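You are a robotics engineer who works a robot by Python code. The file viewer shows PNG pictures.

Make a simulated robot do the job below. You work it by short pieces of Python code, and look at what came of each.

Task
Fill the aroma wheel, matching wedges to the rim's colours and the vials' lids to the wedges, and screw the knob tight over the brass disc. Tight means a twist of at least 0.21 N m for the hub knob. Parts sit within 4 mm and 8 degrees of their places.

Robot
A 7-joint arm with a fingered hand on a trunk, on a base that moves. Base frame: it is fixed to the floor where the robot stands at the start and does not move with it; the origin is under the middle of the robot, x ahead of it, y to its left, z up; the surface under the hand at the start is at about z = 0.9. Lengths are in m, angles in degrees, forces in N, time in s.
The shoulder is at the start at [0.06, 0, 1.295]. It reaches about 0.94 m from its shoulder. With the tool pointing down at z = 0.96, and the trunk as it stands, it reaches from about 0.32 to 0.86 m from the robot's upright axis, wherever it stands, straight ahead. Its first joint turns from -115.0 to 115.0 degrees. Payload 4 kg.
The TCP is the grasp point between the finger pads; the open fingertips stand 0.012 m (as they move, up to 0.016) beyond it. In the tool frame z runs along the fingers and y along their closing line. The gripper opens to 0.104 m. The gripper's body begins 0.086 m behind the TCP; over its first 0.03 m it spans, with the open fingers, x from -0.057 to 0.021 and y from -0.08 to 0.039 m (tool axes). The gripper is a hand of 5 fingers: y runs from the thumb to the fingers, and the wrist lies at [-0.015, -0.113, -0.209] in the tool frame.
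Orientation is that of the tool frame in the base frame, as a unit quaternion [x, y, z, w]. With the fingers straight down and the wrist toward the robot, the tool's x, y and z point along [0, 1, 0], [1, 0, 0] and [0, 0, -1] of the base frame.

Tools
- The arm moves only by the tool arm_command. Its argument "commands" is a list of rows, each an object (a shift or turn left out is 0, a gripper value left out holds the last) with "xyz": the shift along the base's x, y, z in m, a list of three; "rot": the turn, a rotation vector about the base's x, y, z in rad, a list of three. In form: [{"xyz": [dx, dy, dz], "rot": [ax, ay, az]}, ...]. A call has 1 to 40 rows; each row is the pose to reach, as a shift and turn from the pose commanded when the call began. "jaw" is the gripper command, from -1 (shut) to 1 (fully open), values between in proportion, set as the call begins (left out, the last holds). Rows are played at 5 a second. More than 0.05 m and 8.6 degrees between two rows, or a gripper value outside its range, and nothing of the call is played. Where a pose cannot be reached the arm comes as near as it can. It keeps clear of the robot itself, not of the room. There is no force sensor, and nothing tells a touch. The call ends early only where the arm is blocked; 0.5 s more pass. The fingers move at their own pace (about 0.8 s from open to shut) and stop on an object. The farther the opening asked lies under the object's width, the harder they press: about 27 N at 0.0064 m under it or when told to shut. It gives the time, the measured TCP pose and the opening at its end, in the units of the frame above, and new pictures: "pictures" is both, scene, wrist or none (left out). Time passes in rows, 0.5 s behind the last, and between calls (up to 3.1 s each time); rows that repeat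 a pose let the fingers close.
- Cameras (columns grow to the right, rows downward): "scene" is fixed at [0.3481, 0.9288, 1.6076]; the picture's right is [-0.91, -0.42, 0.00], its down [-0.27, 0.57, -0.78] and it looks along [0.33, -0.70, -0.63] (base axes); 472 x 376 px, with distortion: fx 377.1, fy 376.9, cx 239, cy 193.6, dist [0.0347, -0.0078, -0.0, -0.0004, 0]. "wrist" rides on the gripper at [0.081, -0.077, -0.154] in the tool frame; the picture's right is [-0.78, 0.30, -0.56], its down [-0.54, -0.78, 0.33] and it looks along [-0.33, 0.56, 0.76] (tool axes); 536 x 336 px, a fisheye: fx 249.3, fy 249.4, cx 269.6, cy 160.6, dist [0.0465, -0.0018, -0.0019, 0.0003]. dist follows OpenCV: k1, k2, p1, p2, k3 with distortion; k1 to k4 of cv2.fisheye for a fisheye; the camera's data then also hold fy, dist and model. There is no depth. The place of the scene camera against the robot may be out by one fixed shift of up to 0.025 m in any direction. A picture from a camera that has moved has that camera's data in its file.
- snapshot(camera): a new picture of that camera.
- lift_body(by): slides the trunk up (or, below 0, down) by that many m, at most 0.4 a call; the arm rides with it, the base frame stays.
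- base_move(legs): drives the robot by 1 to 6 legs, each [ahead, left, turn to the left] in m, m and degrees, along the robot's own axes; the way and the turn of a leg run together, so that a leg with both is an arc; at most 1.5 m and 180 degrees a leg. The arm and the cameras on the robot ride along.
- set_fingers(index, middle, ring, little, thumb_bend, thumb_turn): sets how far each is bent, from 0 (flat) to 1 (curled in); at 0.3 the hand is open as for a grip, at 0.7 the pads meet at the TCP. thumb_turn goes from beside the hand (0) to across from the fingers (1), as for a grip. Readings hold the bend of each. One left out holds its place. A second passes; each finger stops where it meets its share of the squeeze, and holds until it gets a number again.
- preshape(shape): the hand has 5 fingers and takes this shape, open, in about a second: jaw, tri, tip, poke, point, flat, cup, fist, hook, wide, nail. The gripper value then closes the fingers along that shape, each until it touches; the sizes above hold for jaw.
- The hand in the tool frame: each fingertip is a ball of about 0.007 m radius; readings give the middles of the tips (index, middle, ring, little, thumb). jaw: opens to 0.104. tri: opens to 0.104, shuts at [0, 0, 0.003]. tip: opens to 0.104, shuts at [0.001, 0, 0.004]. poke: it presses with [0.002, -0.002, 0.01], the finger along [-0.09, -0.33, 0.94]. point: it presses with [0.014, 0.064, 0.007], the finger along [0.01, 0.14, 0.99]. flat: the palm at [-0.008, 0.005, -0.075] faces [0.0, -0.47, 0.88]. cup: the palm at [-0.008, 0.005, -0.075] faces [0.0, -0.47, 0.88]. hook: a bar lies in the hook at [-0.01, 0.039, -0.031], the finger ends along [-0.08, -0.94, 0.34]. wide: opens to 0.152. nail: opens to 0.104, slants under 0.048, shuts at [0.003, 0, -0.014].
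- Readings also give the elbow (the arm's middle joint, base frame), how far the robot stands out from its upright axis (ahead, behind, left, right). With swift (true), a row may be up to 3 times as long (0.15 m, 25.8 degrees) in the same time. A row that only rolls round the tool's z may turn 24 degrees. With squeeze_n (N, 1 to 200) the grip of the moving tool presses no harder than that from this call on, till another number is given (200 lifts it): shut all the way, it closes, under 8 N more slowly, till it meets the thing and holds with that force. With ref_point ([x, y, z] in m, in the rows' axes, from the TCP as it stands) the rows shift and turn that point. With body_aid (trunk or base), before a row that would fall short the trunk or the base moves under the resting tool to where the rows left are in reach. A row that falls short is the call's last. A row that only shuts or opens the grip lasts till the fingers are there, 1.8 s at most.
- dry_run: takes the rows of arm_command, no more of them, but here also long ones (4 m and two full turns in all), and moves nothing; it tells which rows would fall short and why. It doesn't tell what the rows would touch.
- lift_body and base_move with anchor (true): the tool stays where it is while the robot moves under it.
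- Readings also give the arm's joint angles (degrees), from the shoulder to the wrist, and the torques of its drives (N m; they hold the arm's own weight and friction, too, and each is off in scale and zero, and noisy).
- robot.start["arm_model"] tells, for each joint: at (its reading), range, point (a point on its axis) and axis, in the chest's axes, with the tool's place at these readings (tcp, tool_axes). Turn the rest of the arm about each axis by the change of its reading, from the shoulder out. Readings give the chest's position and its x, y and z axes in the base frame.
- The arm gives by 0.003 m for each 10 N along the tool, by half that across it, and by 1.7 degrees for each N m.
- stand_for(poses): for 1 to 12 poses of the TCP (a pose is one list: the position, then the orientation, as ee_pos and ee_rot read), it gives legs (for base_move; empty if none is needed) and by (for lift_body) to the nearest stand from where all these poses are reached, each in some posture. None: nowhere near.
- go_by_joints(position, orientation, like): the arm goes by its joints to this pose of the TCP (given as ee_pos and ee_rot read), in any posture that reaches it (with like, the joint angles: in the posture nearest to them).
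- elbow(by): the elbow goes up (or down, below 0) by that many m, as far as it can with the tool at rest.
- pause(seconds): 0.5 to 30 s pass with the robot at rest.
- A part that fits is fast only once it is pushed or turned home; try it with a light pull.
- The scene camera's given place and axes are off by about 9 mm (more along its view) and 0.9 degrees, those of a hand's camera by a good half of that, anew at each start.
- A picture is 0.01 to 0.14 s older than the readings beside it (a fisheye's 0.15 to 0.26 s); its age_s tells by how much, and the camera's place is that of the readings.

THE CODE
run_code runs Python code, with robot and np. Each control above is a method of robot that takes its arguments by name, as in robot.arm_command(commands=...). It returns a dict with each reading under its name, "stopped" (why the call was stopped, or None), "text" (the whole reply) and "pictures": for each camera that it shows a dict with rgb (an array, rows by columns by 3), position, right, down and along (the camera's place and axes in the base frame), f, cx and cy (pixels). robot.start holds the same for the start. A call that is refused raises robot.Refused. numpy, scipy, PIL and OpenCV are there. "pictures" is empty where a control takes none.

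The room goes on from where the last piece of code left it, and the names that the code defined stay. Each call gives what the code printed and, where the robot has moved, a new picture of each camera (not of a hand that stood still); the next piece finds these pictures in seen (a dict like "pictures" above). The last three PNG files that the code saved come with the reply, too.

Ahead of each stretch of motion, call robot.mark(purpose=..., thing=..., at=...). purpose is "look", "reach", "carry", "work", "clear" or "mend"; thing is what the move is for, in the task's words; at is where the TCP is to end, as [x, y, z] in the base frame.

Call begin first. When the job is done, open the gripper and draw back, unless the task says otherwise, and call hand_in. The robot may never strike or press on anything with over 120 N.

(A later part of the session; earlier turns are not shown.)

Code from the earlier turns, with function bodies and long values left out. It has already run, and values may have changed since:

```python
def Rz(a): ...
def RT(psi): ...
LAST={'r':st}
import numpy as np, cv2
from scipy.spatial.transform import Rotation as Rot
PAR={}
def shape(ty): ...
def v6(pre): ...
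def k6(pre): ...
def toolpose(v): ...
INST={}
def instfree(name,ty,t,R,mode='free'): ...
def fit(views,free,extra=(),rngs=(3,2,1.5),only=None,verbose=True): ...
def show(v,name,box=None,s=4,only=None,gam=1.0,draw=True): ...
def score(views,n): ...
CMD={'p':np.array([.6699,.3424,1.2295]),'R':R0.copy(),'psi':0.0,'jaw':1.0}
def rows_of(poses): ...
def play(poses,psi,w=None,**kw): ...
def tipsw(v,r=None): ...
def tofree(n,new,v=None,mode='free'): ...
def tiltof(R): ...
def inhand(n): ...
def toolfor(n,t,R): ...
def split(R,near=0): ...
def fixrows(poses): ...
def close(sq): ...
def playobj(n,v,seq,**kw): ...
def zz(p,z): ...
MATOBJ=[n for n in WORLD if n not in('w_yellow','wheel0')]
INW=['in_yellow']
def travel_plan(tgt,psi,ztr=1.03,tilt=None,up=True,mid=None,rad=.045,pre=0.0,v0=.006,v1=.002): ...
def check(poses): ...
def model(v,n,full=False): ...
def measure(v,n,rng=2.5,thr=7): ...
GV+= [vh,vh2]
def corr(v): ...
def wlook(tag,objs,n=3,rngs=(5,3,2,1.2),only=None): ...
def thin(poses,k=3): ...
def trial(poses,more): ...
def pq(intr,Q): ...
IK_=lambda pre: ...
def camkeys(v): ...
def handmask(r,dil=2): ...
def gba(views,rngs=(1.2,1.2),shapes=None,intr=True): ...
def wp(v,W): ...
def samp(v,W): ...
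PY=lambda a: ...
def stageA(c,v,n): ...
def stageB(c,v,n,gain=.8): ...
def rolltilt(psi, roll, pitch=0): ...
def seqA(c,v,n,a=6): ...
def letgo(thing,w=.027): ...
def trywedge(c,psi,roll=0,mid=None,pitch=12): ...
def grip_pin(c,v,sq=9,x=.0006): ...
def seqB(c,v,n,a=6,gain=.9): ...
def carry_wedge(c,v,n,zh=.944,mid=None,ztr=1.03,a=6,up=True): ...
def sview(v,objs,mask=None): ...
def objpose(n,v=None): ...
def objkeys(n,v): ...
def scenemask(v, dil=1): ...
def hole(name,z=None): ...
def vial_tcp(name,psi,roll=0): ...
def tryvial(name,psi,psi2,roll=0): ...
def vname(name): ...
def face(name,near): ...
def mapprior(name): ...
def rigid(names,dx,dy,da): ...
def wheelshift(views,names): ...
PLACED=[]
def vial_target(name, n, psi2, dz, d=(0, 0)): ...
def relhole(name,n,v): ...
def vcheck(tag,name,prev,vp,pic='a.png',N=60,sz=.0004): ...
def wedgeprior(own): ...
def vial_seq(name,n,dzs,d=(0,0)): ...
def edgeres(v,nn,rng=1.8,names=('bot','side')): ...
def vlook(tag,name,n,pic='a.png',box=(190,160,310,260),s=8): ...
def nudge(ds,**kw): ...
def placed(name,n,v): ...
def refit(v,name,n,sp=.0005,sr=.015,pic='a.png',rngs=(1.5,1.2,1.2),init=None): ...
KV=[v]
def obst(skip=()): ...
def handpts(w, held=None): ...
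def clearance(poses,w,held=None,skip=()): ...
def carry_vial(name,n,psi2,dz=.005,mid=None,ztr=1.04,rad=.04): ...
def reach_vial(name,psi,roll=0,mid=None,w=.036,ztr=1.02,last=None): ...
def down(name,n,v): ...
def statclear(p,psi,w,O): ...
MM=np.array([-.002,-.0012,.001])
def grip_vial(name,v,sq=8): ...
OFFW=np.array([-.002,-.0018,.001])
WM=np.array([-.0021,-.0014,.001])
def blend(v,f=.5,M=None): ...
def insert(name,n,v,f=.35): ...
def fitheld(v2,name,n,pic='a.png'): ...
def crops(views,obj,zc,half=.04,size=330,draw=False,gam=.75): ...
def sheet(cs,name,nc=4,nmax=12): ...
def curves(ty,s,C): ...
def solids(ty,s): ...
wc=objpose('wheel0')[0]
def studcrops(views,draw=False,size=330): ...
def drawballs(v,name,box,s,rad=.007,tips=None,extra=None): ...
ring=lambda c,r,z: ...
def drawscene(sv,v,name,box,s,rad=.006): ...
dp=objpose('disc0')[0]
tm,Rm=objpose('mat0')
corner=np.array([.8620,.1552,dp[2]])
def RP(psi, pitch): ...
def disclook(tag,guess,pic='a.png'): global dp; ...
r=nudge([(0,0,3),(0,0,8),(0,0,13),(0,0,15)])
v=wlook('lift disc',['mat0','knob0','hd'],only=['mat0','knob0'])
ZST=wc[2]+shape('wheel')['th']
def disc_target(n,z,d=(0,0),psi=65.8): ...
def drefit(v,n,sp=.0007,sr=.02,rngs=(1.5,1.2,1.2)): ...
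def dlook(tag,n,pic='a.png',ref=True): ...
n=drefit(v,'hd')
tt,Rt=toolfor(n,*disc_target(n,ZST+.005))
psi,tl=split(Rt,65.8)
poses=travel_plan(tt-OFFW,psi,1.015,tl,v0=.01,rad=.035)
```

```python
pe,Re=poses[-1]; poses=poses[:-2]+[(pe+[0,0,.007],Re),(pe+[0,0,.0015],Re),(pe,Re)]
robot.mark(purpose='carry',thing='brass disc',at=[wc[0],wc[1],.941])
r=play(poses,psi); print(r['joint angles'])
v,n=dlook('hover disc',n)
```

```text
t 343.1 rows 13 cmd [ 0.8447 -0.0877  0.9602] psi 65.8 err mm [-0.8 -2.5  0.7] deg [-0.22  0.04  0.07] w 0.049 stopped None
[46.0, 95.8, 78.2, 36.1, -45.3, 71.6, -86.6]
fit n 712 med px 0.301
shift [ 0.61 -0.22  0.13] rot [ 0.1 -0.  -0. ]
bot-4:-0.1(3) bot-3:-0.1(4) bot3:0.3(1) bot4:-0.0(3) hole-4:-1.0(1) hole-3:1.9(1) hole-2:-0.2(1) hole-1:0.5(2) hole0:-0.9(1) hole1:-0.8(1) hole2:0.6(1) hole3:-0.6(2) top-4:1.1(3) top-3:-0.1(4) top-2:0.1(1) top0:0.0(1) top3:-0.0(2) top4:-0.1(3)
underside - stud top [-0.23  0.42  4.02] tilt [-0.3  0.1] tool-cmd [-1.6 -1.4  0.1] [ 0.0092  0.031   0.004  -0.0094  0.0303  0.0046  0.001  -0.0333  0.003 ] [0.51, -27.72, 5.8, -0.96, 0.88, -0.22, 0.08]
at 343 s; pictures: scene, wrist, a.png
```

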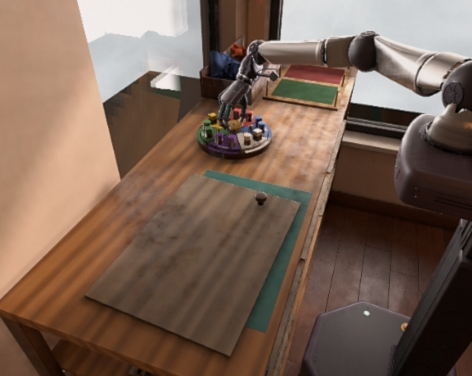

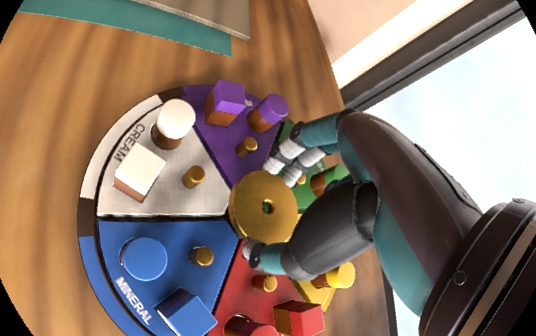

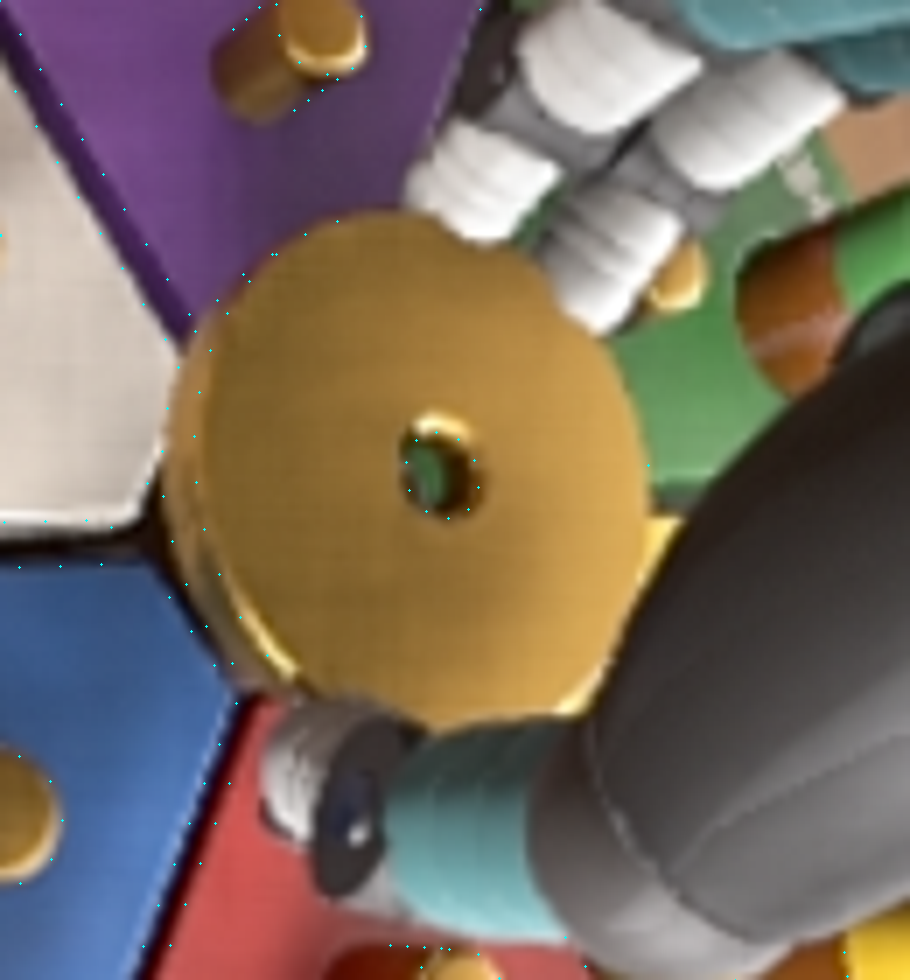

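```python
b=blend(v,.6); off=corr(b)[0]; b['cmd']=(b['cmd'][0]+[0,0,off[2]-.001],b['cmd'][1])
playobj(n,b,[disc_target(n,ZST+z) for z in(.002,.0003,-.002,-.003)])
v,n2=dlook('enter disc',n)
```

```text
t 344.4 rows 4 cmd [ 0.8451 -0.0882  0.9523] psi 65.6 err mm [-1.7 -1.9 -0.1] deg [-0.34  0.25 -0.13] w 0.049 stopped None
fit n 694 med px 0.284
shift [0.37 0.05 0.09] rot [0.1 0.3 0. ]
bot-4:-0.1(3) bot-3:-0.1(3) bot3:0.5(2) bot4:0.0(3) hole-4:-0.4(1) hole-3:-1.7(1) hole-2:0.1(1) hole-1:0.4(2) hole0:-1.3(1) hole1:-1.1(1) hole2:0.2(1) hole3:-0.2(1) hole4:0.7(1) top-4:0.6(3) top-3:0.5(4) top-2:-0.4(1) top0:-0.1(1) top3:-0.0(2) top4:-0.0(3)
underside - stud top [-1.14 -0.24 -3.73] tilt [-0.1  0.5] tool-cmd [-2.6 -1.8  0.4] [ 0.0092  0.031   0.004  -0.0094  0.0303  0.0046  0.001  -0.0333  0.003 ] [0.12, -26.48, 5.95, -1.02, 0.83, 0.04, 0.06]
at 344 s; pictures: scene, wrist, a.png
```

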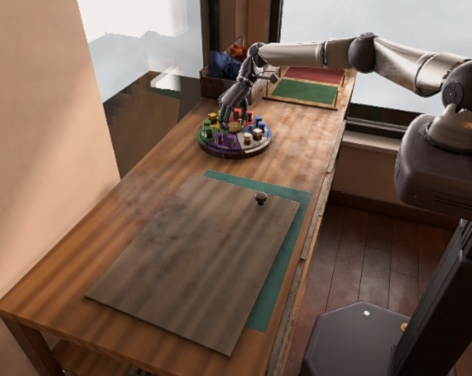

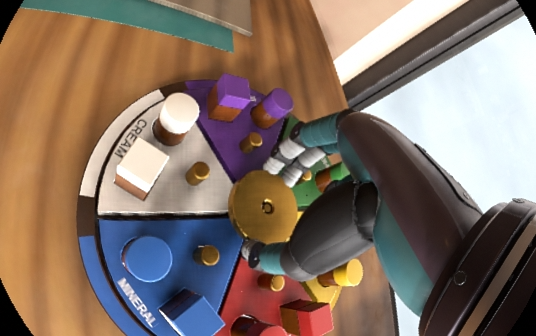

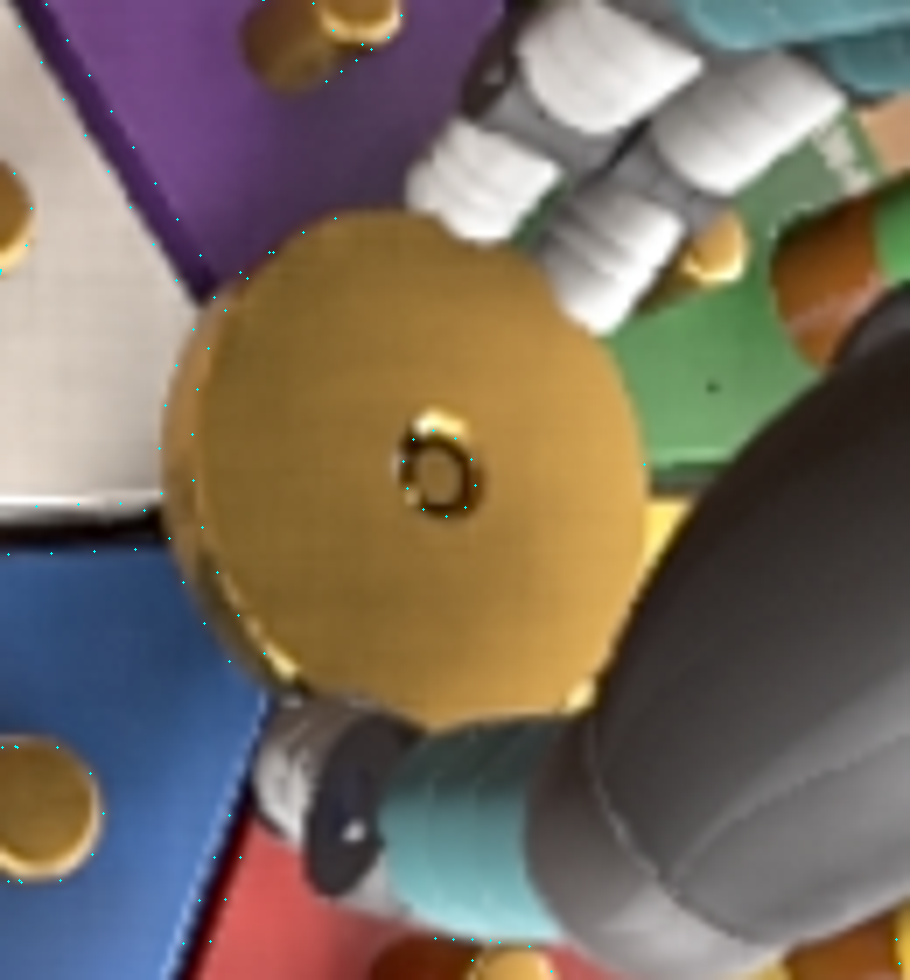

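```python
b=blend(v,.5); off=corr(b)[0]; b['cmd']=(b['cmd'][0]+[0,0,off[2]-.0008],b['cmd'][1])
playobj(n2,b,[disc_target(n2,z) for z in(.9445,.9415,.9403)])
v,n3=dlook('down disc',n2)
```

```text
t 345.4 rows 3 cmd [ 0.846  -0.0882  0.9447] psi 66.0 err mm [-1.8 -2.6  2.2] deg [ 0.04 -0.06 -0.1 ] w 0.0493 stopped None
fit n 689 med px 0.308
shift [-0.25  0.03 -0.  ] rot [ 0.1 -0.4 -0. ]
bot-4:-0.1(3) bot-3:-0.1(4) bot3:0.3(3) bot4:-0.1(3) hole-4:-0.8(1) hole-3:-1.6(1) hole-2:0.3(1) hole3:0.2(2) top-4:0.7(3) top-3:0.4(4) top-2:0.2(1) top0:-0.1(1) top3:0.9(3) top4:-0.1(3)
underside - stud top [ -0.2    0.31 -10.23] tilt [ 0.1 -0.5] tool-cmd [-2.8 -1.3  1.5] [ 0.0092  0.031   0.004  -0.0094  0.0303  0.0046  0.0007 -0.0353  0.0029] [-0.49, -26.51, 6.49, -1.32, 1.1, -0.18, -0.03]
at 345 s; pictures: scene, wrist, a.png
```

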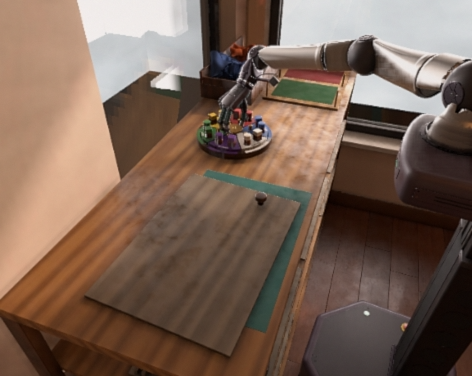

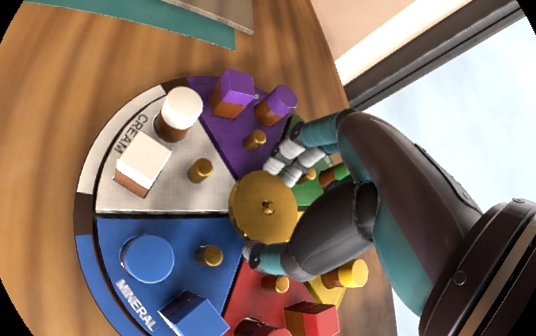

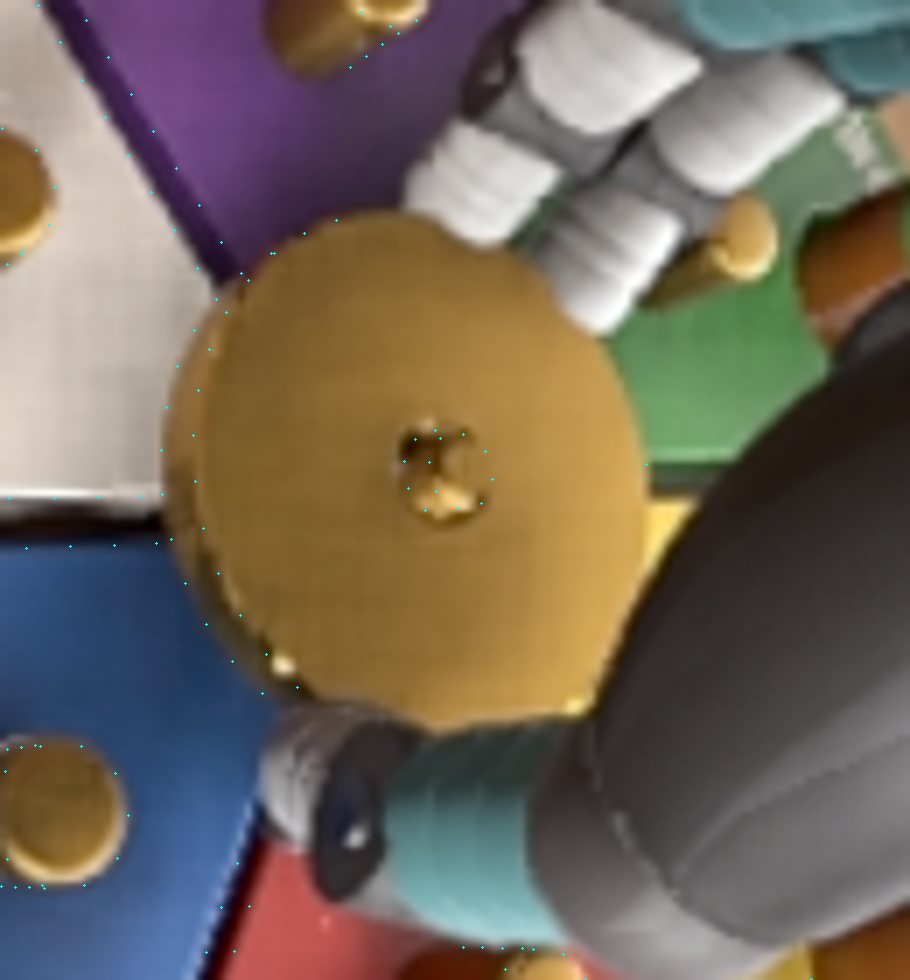

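```python
letgo('brass disc',w=.064)
instfree('p_disc','disc',np.r_[wc[:2],.9347],np.eye(3),'free')
objs=['wheel0']+INW+PLACED; v=wlook('disc released',objs+['p_disc'],only=objs,n=4)
pr=lambda:np.r_[v6('p_disc')[3:]/[.05,.05,.001]]
fit([v],k6('p_disc'),extra=[(pr,k6('p_disc'))],only=['p_disc'],rngs=(3,2,1.5,1.2)); t,R=objpose('p_disc'); print((t-np.r_[wc[:2],.9347])*1e3,tiltof(R)); edgeres(v,'p_disc')
show(v,'a.png',(205,140,335,280),7,gam=.8); VD=v
```

```text
t 346.9 rows 1 cmd [ 0.846  -0.0882  0.9447] psi 66.0 err mm [-2.3 -2.2  1.8] deg [ 0.04 -0.06 -0.1 ] w 0.0657 stopped None
fit n 675 med px 0.312
fit n 29 med px 0.310
[ 1.2678  1.0808 -1.4207] (array([ 1.1695, -0.3545]), np.float64(-0.003618118826900001))
bot-3:-1.1(1) bot3:-0.7(1) bot4:-0.8(1) hole-2:0.1(1) top-4:0.4(2) top-3:0.2(4) top-2:-0.1(5) top-1:0.0(3) top0:-0.0(3) top2:0.7(1) top3:-0.2(5) top4:0.9(3)
at 347 s; pictures: scene, wrist, a.png
```

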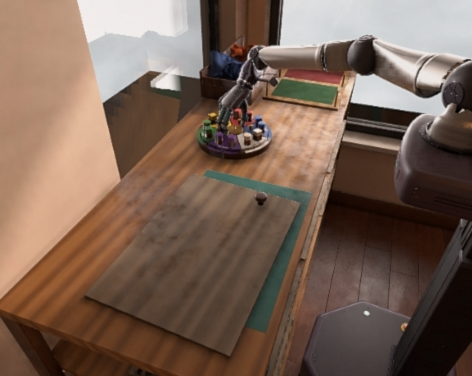

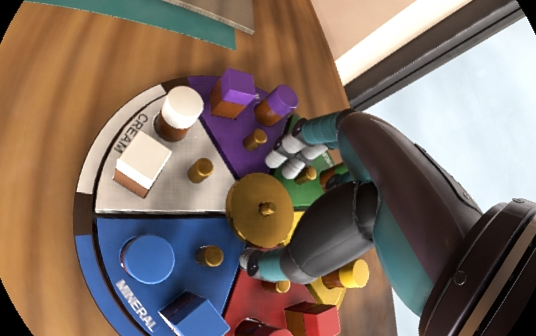

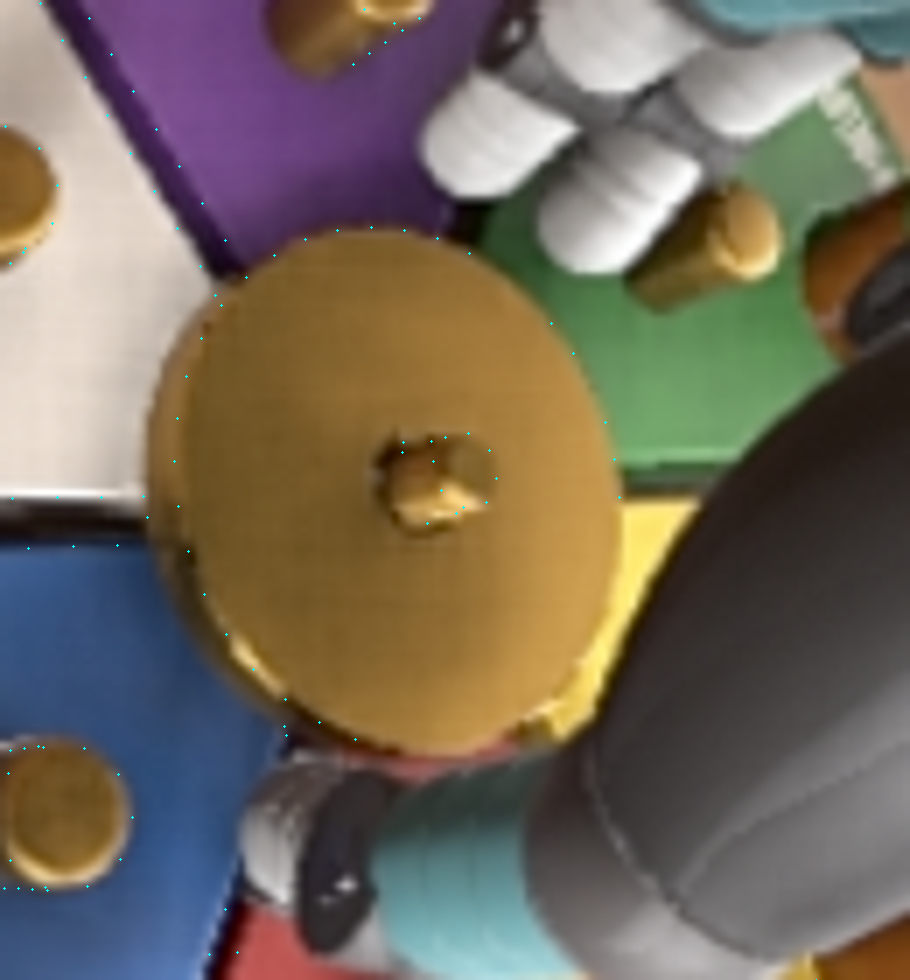

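```python
print(LAST['r']["joints allow a turn about the tool's z of"],LAST['r']['joint angles'])
c=np.r_[wc[:2]-WM[:2],.972]
for a0,a1 in((72,-130),(76,-110),(70,-150)):
    poses=[(c,RT(66))]+[(c,RT(s_)) for s_ in np.linspace(a0,a1,27)]
    tx=robot.dry_run(commands=rows_of(poses))['text']; print(a0,a1,tx[:600]); print()
print(robot.start['arm_model'])
```

```text
[60.0, -10.0] [45.7, 97.4, 78.1, 34.8, -44.9, 70.8, -88.3]
72 -130 would fall short: row 26, 27, 28 (row 26: joint 4 at its end (1 is at the shoulder); short by 0.001 m and 160.0 degrees; another posture of the arm reaches the last pose; with body_aid the robot looks for a place from which the rows are in reach)
fingertips at the last pose, as now bent (base frame): [[0.823, -0.128, 0.968], [0.809, -0.116, 0.968], [0.827, -0.071, 1.029], [0.82, -0.062, 1.034], [0.868, -0.06, 0.969]]

76 -110 every row is in reach
fingertips at the last pose, as now bent (base frame): [[0.837, -0.132, 0.968], [0.82, -0.126, 0.968], [0.821, -0.077, 1.029], [0.811, -0.072, 1.034], [0.856, -0.053, 0.969]]

70 -150 would fall short: row 24, 25, 26, 27, 28 (row 24: joint 4 at its end (1 is at the shoulder); short by 0.002 m and 157.0 degrees; no clear posture reaches the last pose from here; it does with the base 0.1 m ahead and 0.0 to the left; it does with the tool turned by [15.0, -26.0, 0.0] degrees about the base axes; with body_aid the robot looks for a place from which the rows are in reach)
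fingertips at the last pose, as now bent (base frame): [[0.812, -0.119, 0.968], [0.803, -0.103, 0.968], [0.835, -0.067, 1.029], [0.831, -0.056, 1.034], [0.878, -0.071, 0.969]]

{'at': [-22.65, 16.91, 12.37, 106.42, -45.64, 33.02, 67.33], 'range': [[-112.0, 112.0], [-18.0, 155.0], [-147.0, 147.0], [2.0, 152.0], [-164.0, 164.0], [-115.0, 115.0], [-172.0, 172.0]], 'point': [[0.0587, -0.0015, -0.0998], [0.0586, -0.0016, 0.0002], [0.0867, 0.01, 0.1007], [0.1522, 0.0372, 0.3352], [0.2275, 0.0936, 0.2745], [0.3877, 0.2135, 0.1456], [0.4299, 0.2136, 0.0898]], 'axis': [[0.0011, 0.0012, -1.0], [-0.3851, 0.9229, 0.0007], [0.2674, 0.1108, 0.9572], [-0.5653, 0.8225, 0.0627], [0.6729, 0.5038, -0.5417], [-0.7364, 0.3862, -0.5555], [0.6027, 0.0013, -0.798]], 'slides': [False, False, False, False, False, False, False], 'tcp': [0.5014, 0.2289, -0.0635], 'tool_axes': [[-0.0001, 1.0, 0.0016], [1.0, 0.0001, 0.0011], [0.0011, 0.0016, -1.0]]}
at 347 s; pictures: scene, wrist
```

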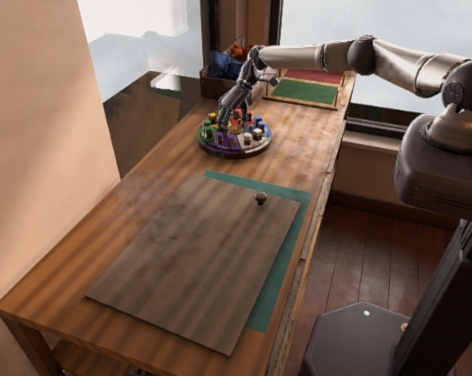

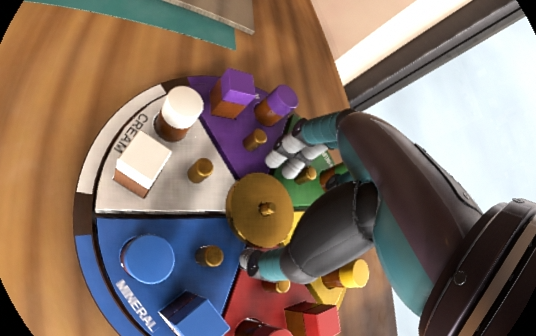

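```python
kp=objpose('knob0')[0]; KG=np.array([0,0,.0208]); print(kp,shape('knob'))
poses=travel_plan(np.r_[kp[:2],.958]-MM*[1,1,0],66,1.02,v0=.005,v1=.004); assert check(poses); clearance(poses,.064,skip=('knob0',))
print(trial(poses,[(np.r_[kp[:2],.935],66,rolltilt(66,0)),(np.r_[kp[:2],1.03],66,rolltilt(66,0)),(np.r_[wc[:2],1.03],66,rolltilt(66,0)),(np.r_[wc[:2],.965],66,rolltilt(66,0)),(np.r_[wc[:2],.965],-20,rolltilt(66,0)),(np.r_[wc[:2],.965],-105,rolltilt(66,0))]))
robot.mark(purpose='reach',thing='hub knob',at=(kp+KG+[0,0,.0035]).tolist())
r=play(poses,66); print(r['joint angles'])
v=wlook('over knob',['mat0','knob0']); t,R=toolpose(v); print('off',corr(v)[0],'knob in tool',R.T@(kp+KG-t)); edgeres(v,'knob0')
show(v,'a.png',(190,140,330,280),7,gam=.7)
```

```text
[0.6235 0.1982 0.9112] {'r': np.float64(0.015299578374657737), 'h': np.float64(0.02801902496486638), 'lh': np.float64(0.012321569076617873), 'b': np.float64(0.009218658249148406), 'f': np.float64(0.0020410307827091966), 'g': np.float64(0.0021914234887855173)}
clearance 15.6 mm ('p_vs_blue', array([ 0.844, -0.09 ,  0.946]))
14 19 every row is in reach
True
t 350.6 rows 14 cmd [0.6255 0.1994 0.958 ] psi 66.0 err mm [-0.8  0.   1.5] deg [-0.02 -0.11  0.1 ] w 0.0657 stopped None
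[50.5, 73.9, 56.9, 114.1, -71.0, 17.6, -22.2]
fit n 116 med px 0.316
off [-0.0018 -0.0012  0.0003] knob in tool [ 0.0002 -0.0001  0.0263]
bot-4:0.7(1) bot-3:-0.2(2) bot2:-1.2(2) bot3:0.0(3) bot4:0.6(1) lid-4:-0.5(3) lid-3:-0.1(5) lid2:-1.0(5) lid3:-0.6(6) lid4:-0.4(3) top-3:0.1(1) top-2:0.2(5) top-1:-0.4(7) top0:-0.6(7) top1:0.4(5) top2:1.1(1)
at 351 s; pictures: scene, wrist, a.png
```

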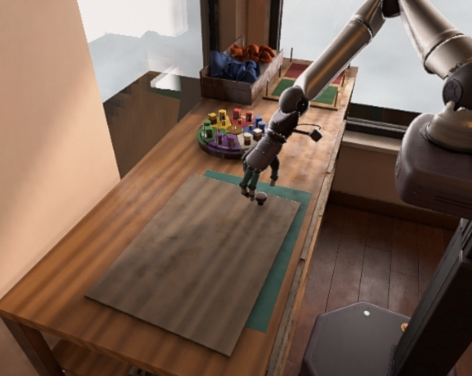

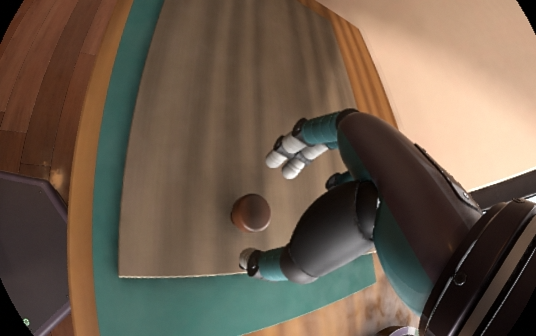

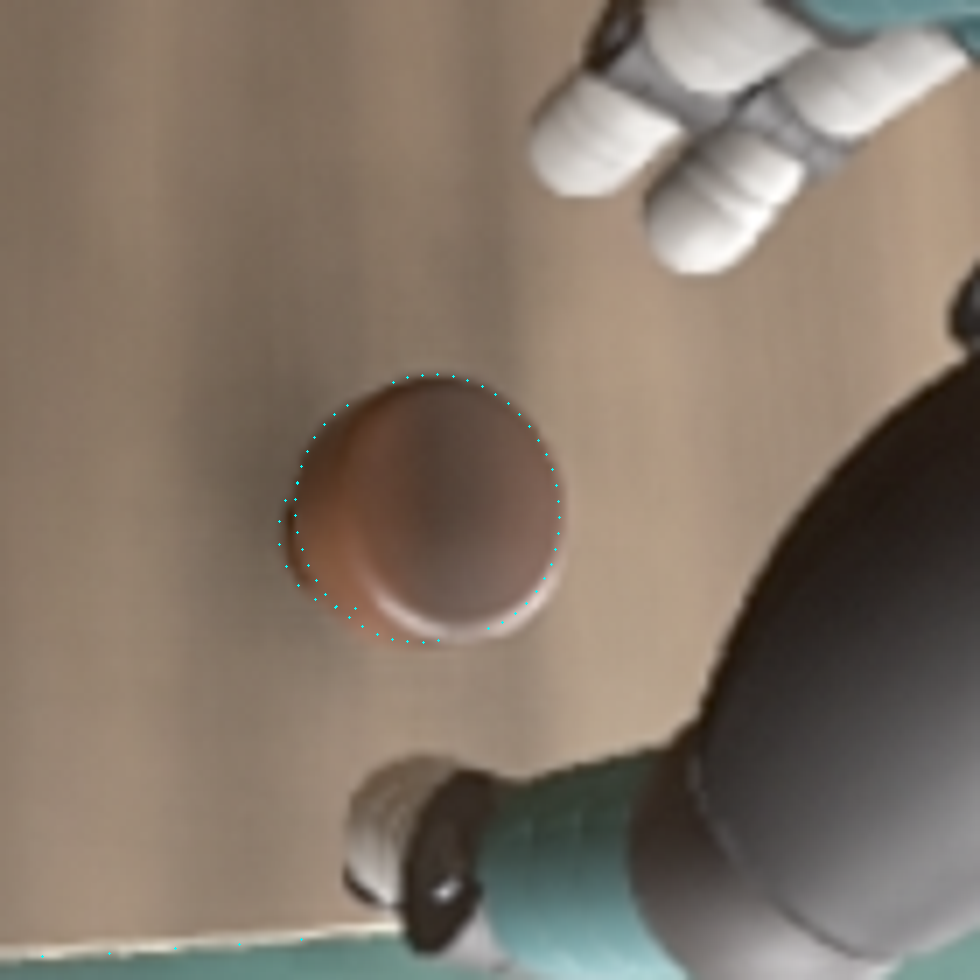

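```python
v['objs']=['mat0','knob0']; fit([v],k6('T'+v['id'])+['knob0.x','knob0.y'],rngs=(1.5,1.2,1.2)); kp=objpose('knob0')[0]; t,R=toolpose(v); print(kp,'off',corr(v)[0],R.T@(kp+KG-t)); KV.append(v)
b=blend(v,.5,MM); off,dR=corr(b); R1=RP(66,.8); tp=kp+KG-R1@[0,.0005,.0035]-off; p0=CMD['p']
poses=[(p0+(tp-p0)*[min(1,2*f),min(1,2*f),f],R1) for f in(.12,.45,.78,.95,1)]
r=play(poses,66,w=.038); print(np.array(r['fingertips'])[[0,1,4]])
v=wlook('at knob',['mat0','knob0']); t,R=toolpose(v); print('off',corr(v)[0],'knob in tool',R.T@(kp+KG-t),'tips z',tipsw(v)[[0,1,4],2]-kp[2],'radial',np.linalg.norm((tipsw(v)[[0,1,4]]-kp)[:,:2],axis=1)); edgeres(v,'knob0'); KV.append(v)
show(v,'a.png',(200,150,320,270),8,gam=.7)
```

```text
fit n 115 med px 0.200
[0.6247 0.1993 0.9112] off [-0.0017 -0.0008  0.0016] [-0.0005  0.001   0.0276]
t 352.0 rows 5 cmd [0.6263 0.1998 0.9342] psi 66.0 err mm [-2.8 -1.3  1. ] deg [-0.11 -0.04  0.1 ] w 0.0382 stopped None
[[ 0.0082  0.026   0.0041]
 [-0.0083  0.0266  0.0037]
 [-0.0005 -0.027   0.0028]]
fit n 94 med px 0.262
off [-0.0028 -0.0018  0.001 ] knob in tool [-0.0005  0.0016  0.0032] tips z [0.0202 0.0206 0.0208] radial [0.0259 0.0262 0.0286]
bot-4:0.2(1) bot-3:0.2(2) bot2:-1.5(1) bot3:-0.8(3) bot4:-0.6(1) lid-4:-1.2(2) lid-3:-0.0(5) lid2:0.8(3) lid4:-1.5(1) top-3:0.6(1) top0:-0.2(7) top1:0.1(5) top2:-0.1(1)
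at 352 s; pictures: scene, wrist, a.png
```

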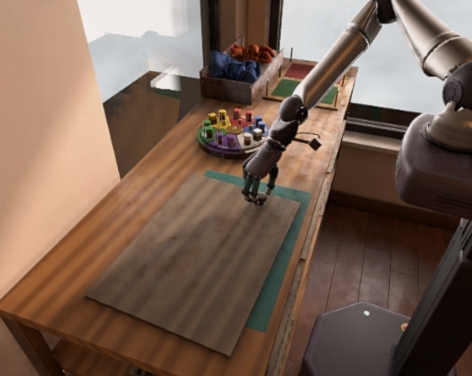

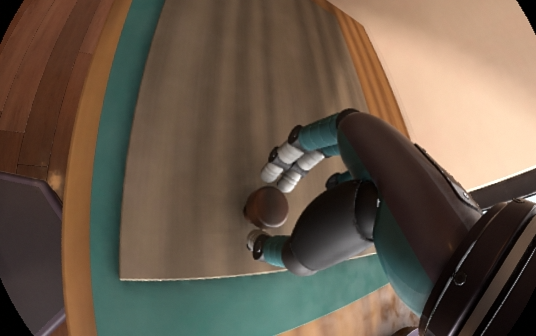

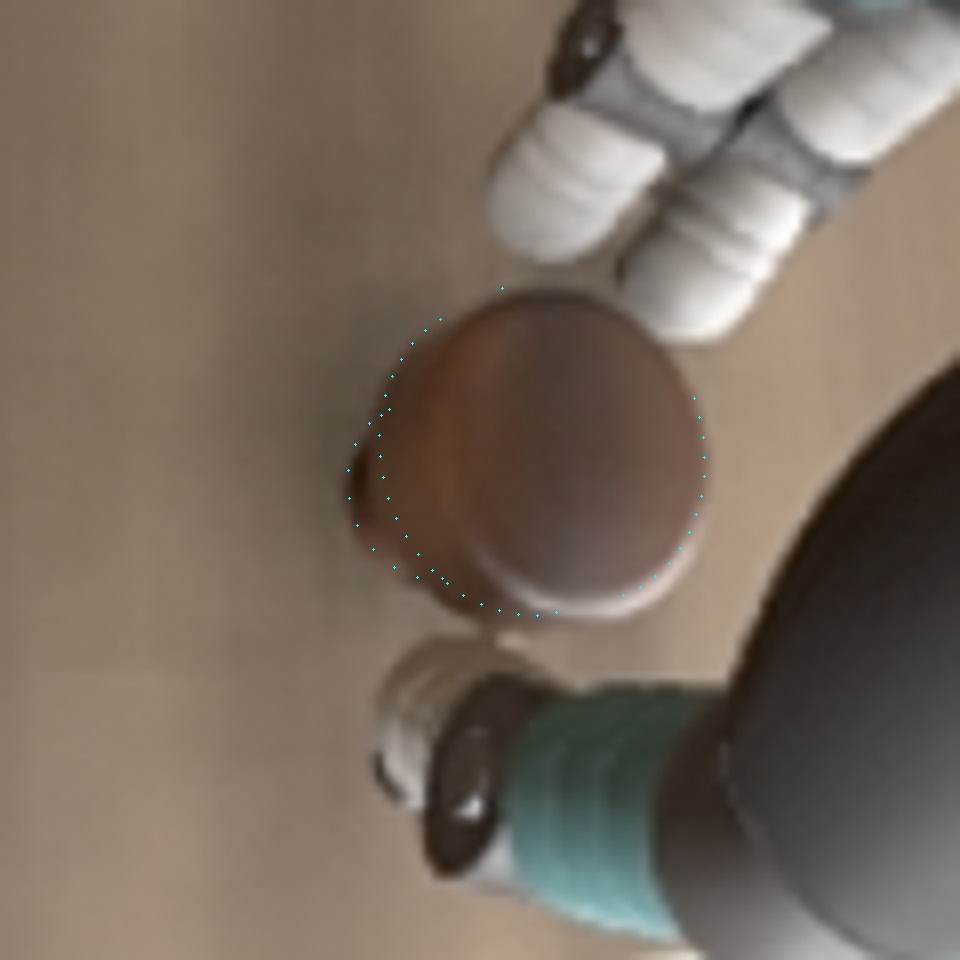

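```python
from scipy.ndimage import map_coordinates
_measure1=measure
def measure(v,n,rng=2.5,thr=7):
    if INST[n]['ty']!='knob': return _measure1(v,n,rng,thr)
    uv,nr,vis,nm,ln=model(v,n,True); idx=np.where(vis)[0]
    if len(idx)<3: return None
    t,R=objpose(n,v); s=shape('knob'); ch=wp(v,t+R@[0,0,s['h']-s['lh']/2])[0]; cs_=wp(v,t+R@[0,0,.003])[0]
    ss=np.arange(rng+2.5,-rng-2.01,-.25); I=[];P=[];N=[];W=[]
    for i in idx:
        head=nm[i] in('top','lid'); nn=nr[i]*np.sign(nr[i]@(uv[i]-(ch if head else cs_)))
        if nm[i]=='lid':   # skip the head's edge where the stem lies behind it
            pb=uv[(nm=='bot')]; 
            if np.linalg.norm(uv[i]+nn*1.5-cs_)<np.linalg.norm(pb-cs_,axis=1).max()+2: continue
        elif not head:
            ph=uv[(nm=='lid')|(nm=='top')]
            if np.linalg.norm(ph-uv[i],axis=1).min()<1.5: continue
        q=uv[i]+ss[:,None]*nn; pr=np.stack([map_coordinates(v['spl'][c],[q[:,1],q[:,0]],order=3,prefilter=False,mode='nearest') for c in range(3)],1)
        g=np.linalg.norm(pr[2:]-pr[:-2],axis=1)/.5; sg=ss[1:-1]
        pk=[j for j in range(1,len(g)-1) if g[j]>=g[j-1] and g[j]>g[j+1] and g[j]>max(6,.3*g.max())]
        if not pk or abs(sg[pk[0]])>rng+.3: continue
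        j=pk[0]; o=sg[j]-.25*.5*(g[j-1]-g[j+1])/(g[j-1]-2*g[j]+g[j+1])
        I.append(i);P.append(uv[i]+o*nn);N.append(nn);W.append(min(1,g[j]/20))
    if len(I)<3: return None
    return dict(v=v,n=n,idx=np.array(I),nr=np.array(N),pt=np.array(P),w=np.array(W),nm=nm[I])
good=[x for x in KV+GV if x['id'] in('20v','98v','97v','71v','70v','87v','86v','103v','102v','27v')]+KV[-2:]
ks=['knob.'+k for k in('r','h','lh','b','f','g')]+['knob0.x','knob0.y']; PAR['knob.lh']=.014; PAR['knob0.x'],PAR['knob0.y']=.6238,.1984
o=fit(good,ks,only=['knob0'],rngs=(2.5,2,1.5,1.5))
o=fit(good,ks+k6('T'+KV[-1]['id'])+k6('T'+KV[-2]['id']),only=['knob0','mat0'],rngs=(1.5,1.5)); print({k:round(PAR[k],5) for k in ks})
sheet(crops(good,'knob0',0,draw=True),'b.png',nmax=12)
kp=objpose('knob0')[0]; t,R=toolpose(v); print('off',corr(v)[0],'knob in tool',R.T@(kp+KG-t),'tips z',tipsw(v)[[0,1,4],2]-kp[2],'radial',np.linalg.norm((tipsw(v)[[0,1,4]]-kp)[:,:2],axis=1))
show(v,'a.png',(220,170,310,250),10,gam=.7)
```

```text
fit n 490 med px 0.278
fit n 1049 med px 0.213
{'knob.r': np.float64(0.01583), 'knob.h': np.float64(0.02913), 'knob.lh': np.float64(0.01393), 'knob.b': np.float64(0.00912), 'knob.f': np.float64(0.00297), 'knob.g': np.float64(0.00151), 'knob0.x': np.float64(0.62422), 'knob0.y': np.float64(0.19766)}
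off [-0.0027 -0.0019  0.001 ] knob in tool [-0.0007  0.      0.0032] tips z [0.0203 0.0207 0.0209] radial [0.0275 0.0276 0.027 ]
at 352 s; pictures: b.png, a.png
```

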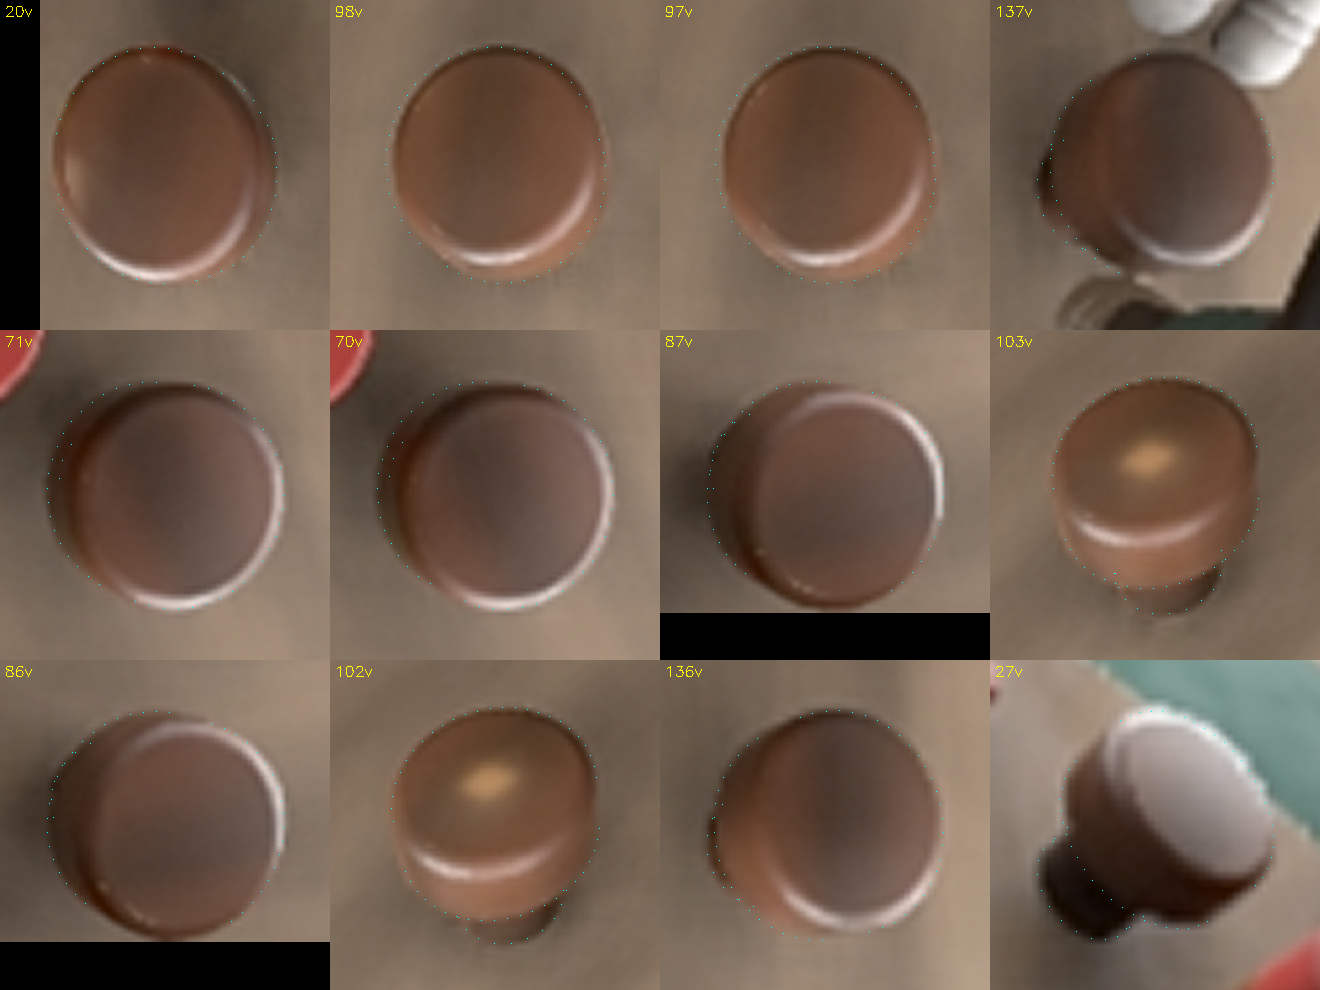

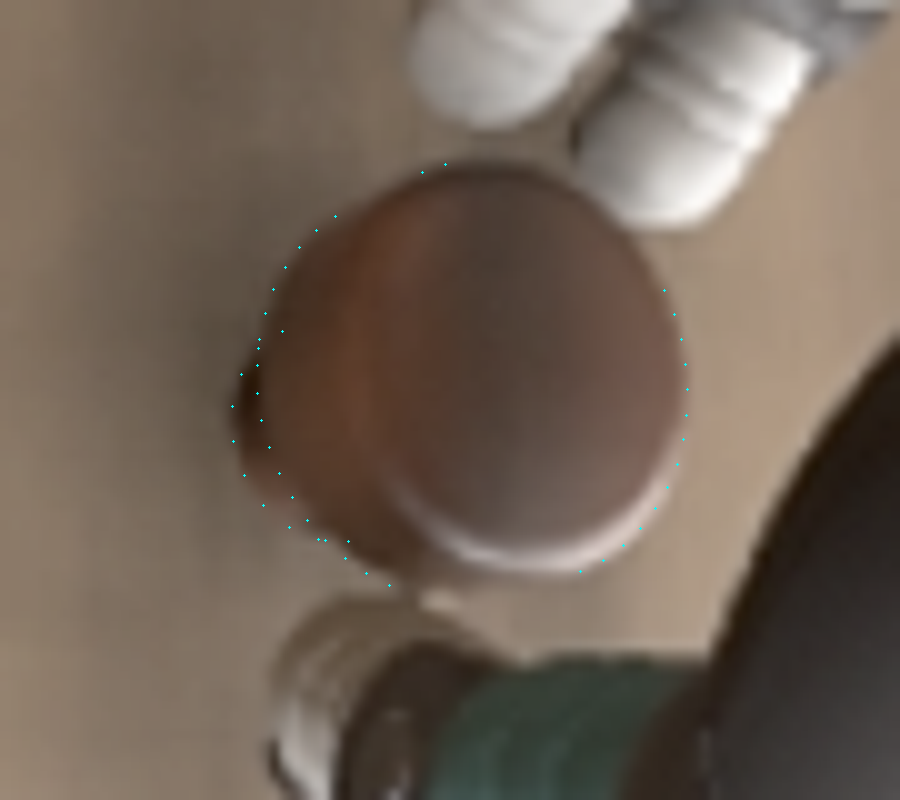

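```python
r=close(10); print(r['fingertips'][1])
MATOBJ.remove('knob0')
v2=wlook('grip knob',['mat0'],n=4); tofree('knob0','hk',v2,'hand'); v2['objs']=['mat0','hk']; KG=np.array([0,0,.0208])
def kfit0(v2,n):
    t0,R0=objpose('knob0'); best=[]; th0,Rh0=inhand(n)
    for d in((0,0),(0,.0015),(0,-.0015),(.0012,0),(-.0012,0)):
        instfree(n,'knob',th0+[d[0],d[1],0],Rh0,'hand')
        def pr():
            tw,Rw=objpose(n,v2); return np.r_[(tw[2]-t0[2]-.0002)/.0004,(tw[:2]-t0[:2])/.002,Rot.from_matrix(R0.T@Rw).as_rotvec()/[.04,.04,.002]]
        fit([v2],k6(n),extra=[(pr,k6(n))],only=[n],rngs=(2,1.5,1.5),verbose=False); best.append((score([v2],n),*inhand(n)))
    print([round(b[0],1) for b in best]); b=max(best,key=lambda a:a[0]); instfree(n,'knob',b[1],b[2],'hand')
    tw,Rw=objpose(n,v2); print('grip pt',(b[1]+b[2]@KG)*1e3,'foot',b[1]*1e3,'moved',((tw-t0)*1e3).round(1),'tilt',tiltof(Rw)[0].round(1)); edgeres(v2,n)
kfit0(v2,'hk'); show(v2,'a.png',(220,160,320,255),10,gam=.7)
```

```text
t 353.3 rows 1 cmd [0.6263 0.1998 0.9342] psi 66.0 err mm [-2.8 -1.5  0.9] deg [-0.11 -0.04  0.1 ] w 0.0246 stopped None
[0.0087, 0.0188, 0.0041] [0.0, -0.0198, 0.0027]
[-0.0079, 0.019, 0.0034]
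fit n 64 med px 0.116
[np.float64(15.2), np.float64(15.2), np.float64(15.2), np.float64(15.2), np.float64(15.2)]
grip pt [-0.89   -0.0824  2.9053] foot [-0.8451 -0.1715 23.705 ] moved [ 0.2 -0.1  0.2] tilt [ 0.5 -0.1]
bot-4:0.3(1) bot-3:-0.0(1) bot3:0.3(2) bot4:0.2(1) lid-4:0.2(1) lid-3:-0.1(5) top0:0.4(6) top1:-0.1(4)
at 353 s; pictures: scene, wrist, a.png
```

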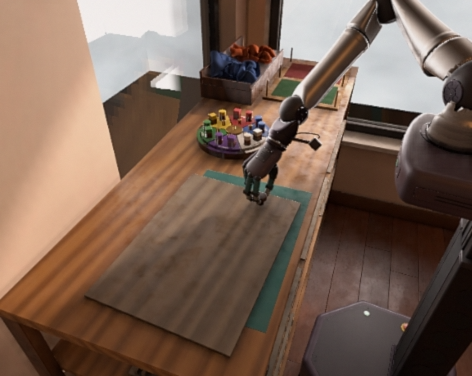

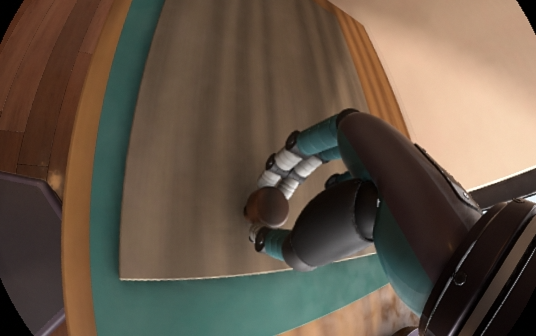

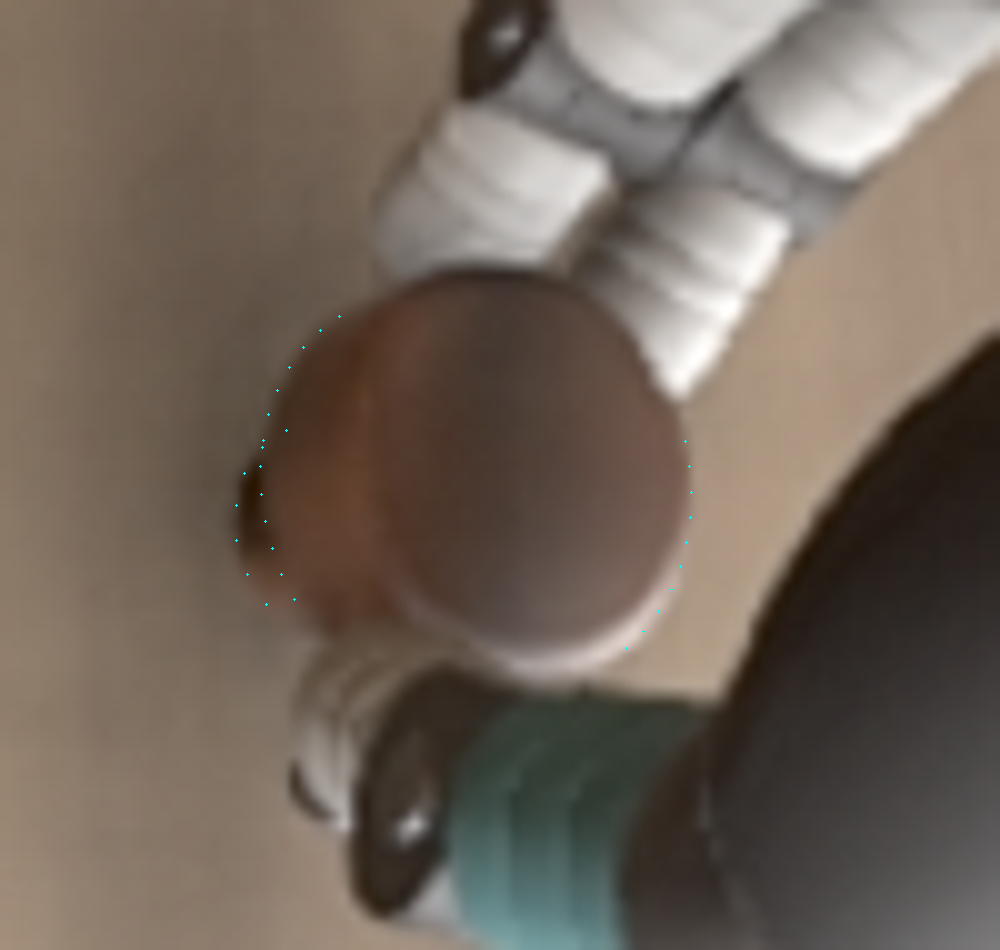

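```python
n='hk'; PLACED2=PLACED+['p_disc']
instfree('p_disc','disc',np.r_[wc[:2]+[.0005,.0004],.9343],np.eye(3),'free')
def knob_target(n,z,psi,d=(0,0)):
    th_,Rh=inhand(n); s0,_=split(Rh.T); return np.r_[wc[:2]+d,z],Rz(psi-s0)
def klook(tag,n,pic='a.png',ref=True,sp=.0005,sr=.02):
    objs=['wheel0']+INW+PLACED; v=wlook(tag,objs+['p_disc',n],only=objs)
    if ref:
        m='r'+v['id']; t0,R0=inhand(n); instfree(m,'knob',t0,R0,'hand'); v['objs']=objs+['p_disc',m]; g0=t0+R0@KG
        pr=lambda:np.r_[(inhand(m)[0]+inhand(m)[1]@KG-g0)/[sp,sp,sp*.7],Rot.from_matrix(R0.T@inhand(m)[1]).as_rotvec()/[sr,sr,.001]]
        fit([v],k6(m),extra=[(pr,k6(m))],only=[m],rngs=(1.5,1.2,1.2),verbose=False); t,R=inhand(m)
        print('foot shift',((t-t0)*1e3).round(2),'head shift',((t+R@KG-g0)*1e3).round(2)); n=m
    edgeres(v,n); t,R=objpose(n,v); v['e']=t-np.r_[wc[:2],ZST]
    print('foot - stud top',(v['e']*1e3).round(2),'tilt',tiltof(R)[0].round(1),'tool-cmd',(corr(v)[0]*1e3).round(1),np.degrees(Rot.from_matrix(corr(v)[1]).as_rotvec()).round(2),'\ntips',(np.array(v['r']['fingertips'])[[0,1,4]].ravel()*1e3).round(1),v['r']['joint torques'],v['r']['joint angles'])
    if pic: show(v,pic,(205,150,325,270),8,gam=.8)
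    return v,n
tt,Rt=toolfor(n,*knob_target(n,ZST+.005,70)); psi,tl=split(Rt,70)
poses=travel_plan(tt-np.array([-.0022,-.0017,.0008]),psi,1.03,tl,v0=.008,rad=.035)
pe,Re=poses[-1]; poses=[q for q in poses if not(np.linalg.norm(q[0]-pe)<.012)]+[(pe+[0,0,.007],Re),(pe+[0,0,.0015],Re),(pe,Re)]; poses=fixrows(poses); assert check(poses)
print(np.array([p for p,R in poses])[-7:].round(3)); assert clearance(poses,.03)>.01
robot.mark(purpose='carry',thing='hub knob',at=[wc[0],wc[1],.968])
r=play(poses,psi)
v,m=klook('hover knob',n)
```

```text
[[ 0.789 -0.017  1.03 ]
 [ 0.814 -0.05   1.03 ]
 [ 0.838 -0.082  1.023]
 [ 0.843 -0.089  0.997]
 [ 0.843 -0.089  0.986]
 [ 0.843 -0.089  0.981]
 [ 0.843 -0.089  0.979]]
clearance 42.9 mm ('p_vs_blue', array([ 0.841, -0.09 ,  0.98 ]))
t 357.1 rows 16 cmd [ 0.8429 -0.0887  0.9791] psi 70.0 err mm [-1.5 -1.2  1.2] deg [-0.02 -0.18 -0.28] w 0.0226 stopped None
fit n 769 med px 0.286
foot shift [-0.68 -0.03 -0.3 ] head shift [-0.77 -0.02 -0.3 ]
bot-4:-0.1(1) bot-3:-0.1(1) bot3:-0.1(1) lid-4:-1.2(1) lid-3:0.0(5) top0:-0.2(5) top1:-0.5(3)
foot - stud top [1.11 0.35 5.7 ] tilt [-0.1  0.2] tool-cmd [-1.7 -1.   1.2] [-0.11 -0.07 -0.17] 
tips [  8.5  18.1   4.1  -9.4  18.8   3.7  -0.8 -20.2   2.8] [0.39, -25.98, 5.29, -0.85, 0.71, -0.15, 0.01] [44.6, 94.7, 79.0, 33.5, -45.5, 76.3, -89.2]
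at 357 s; pictures: scene, wrist, a.png
```

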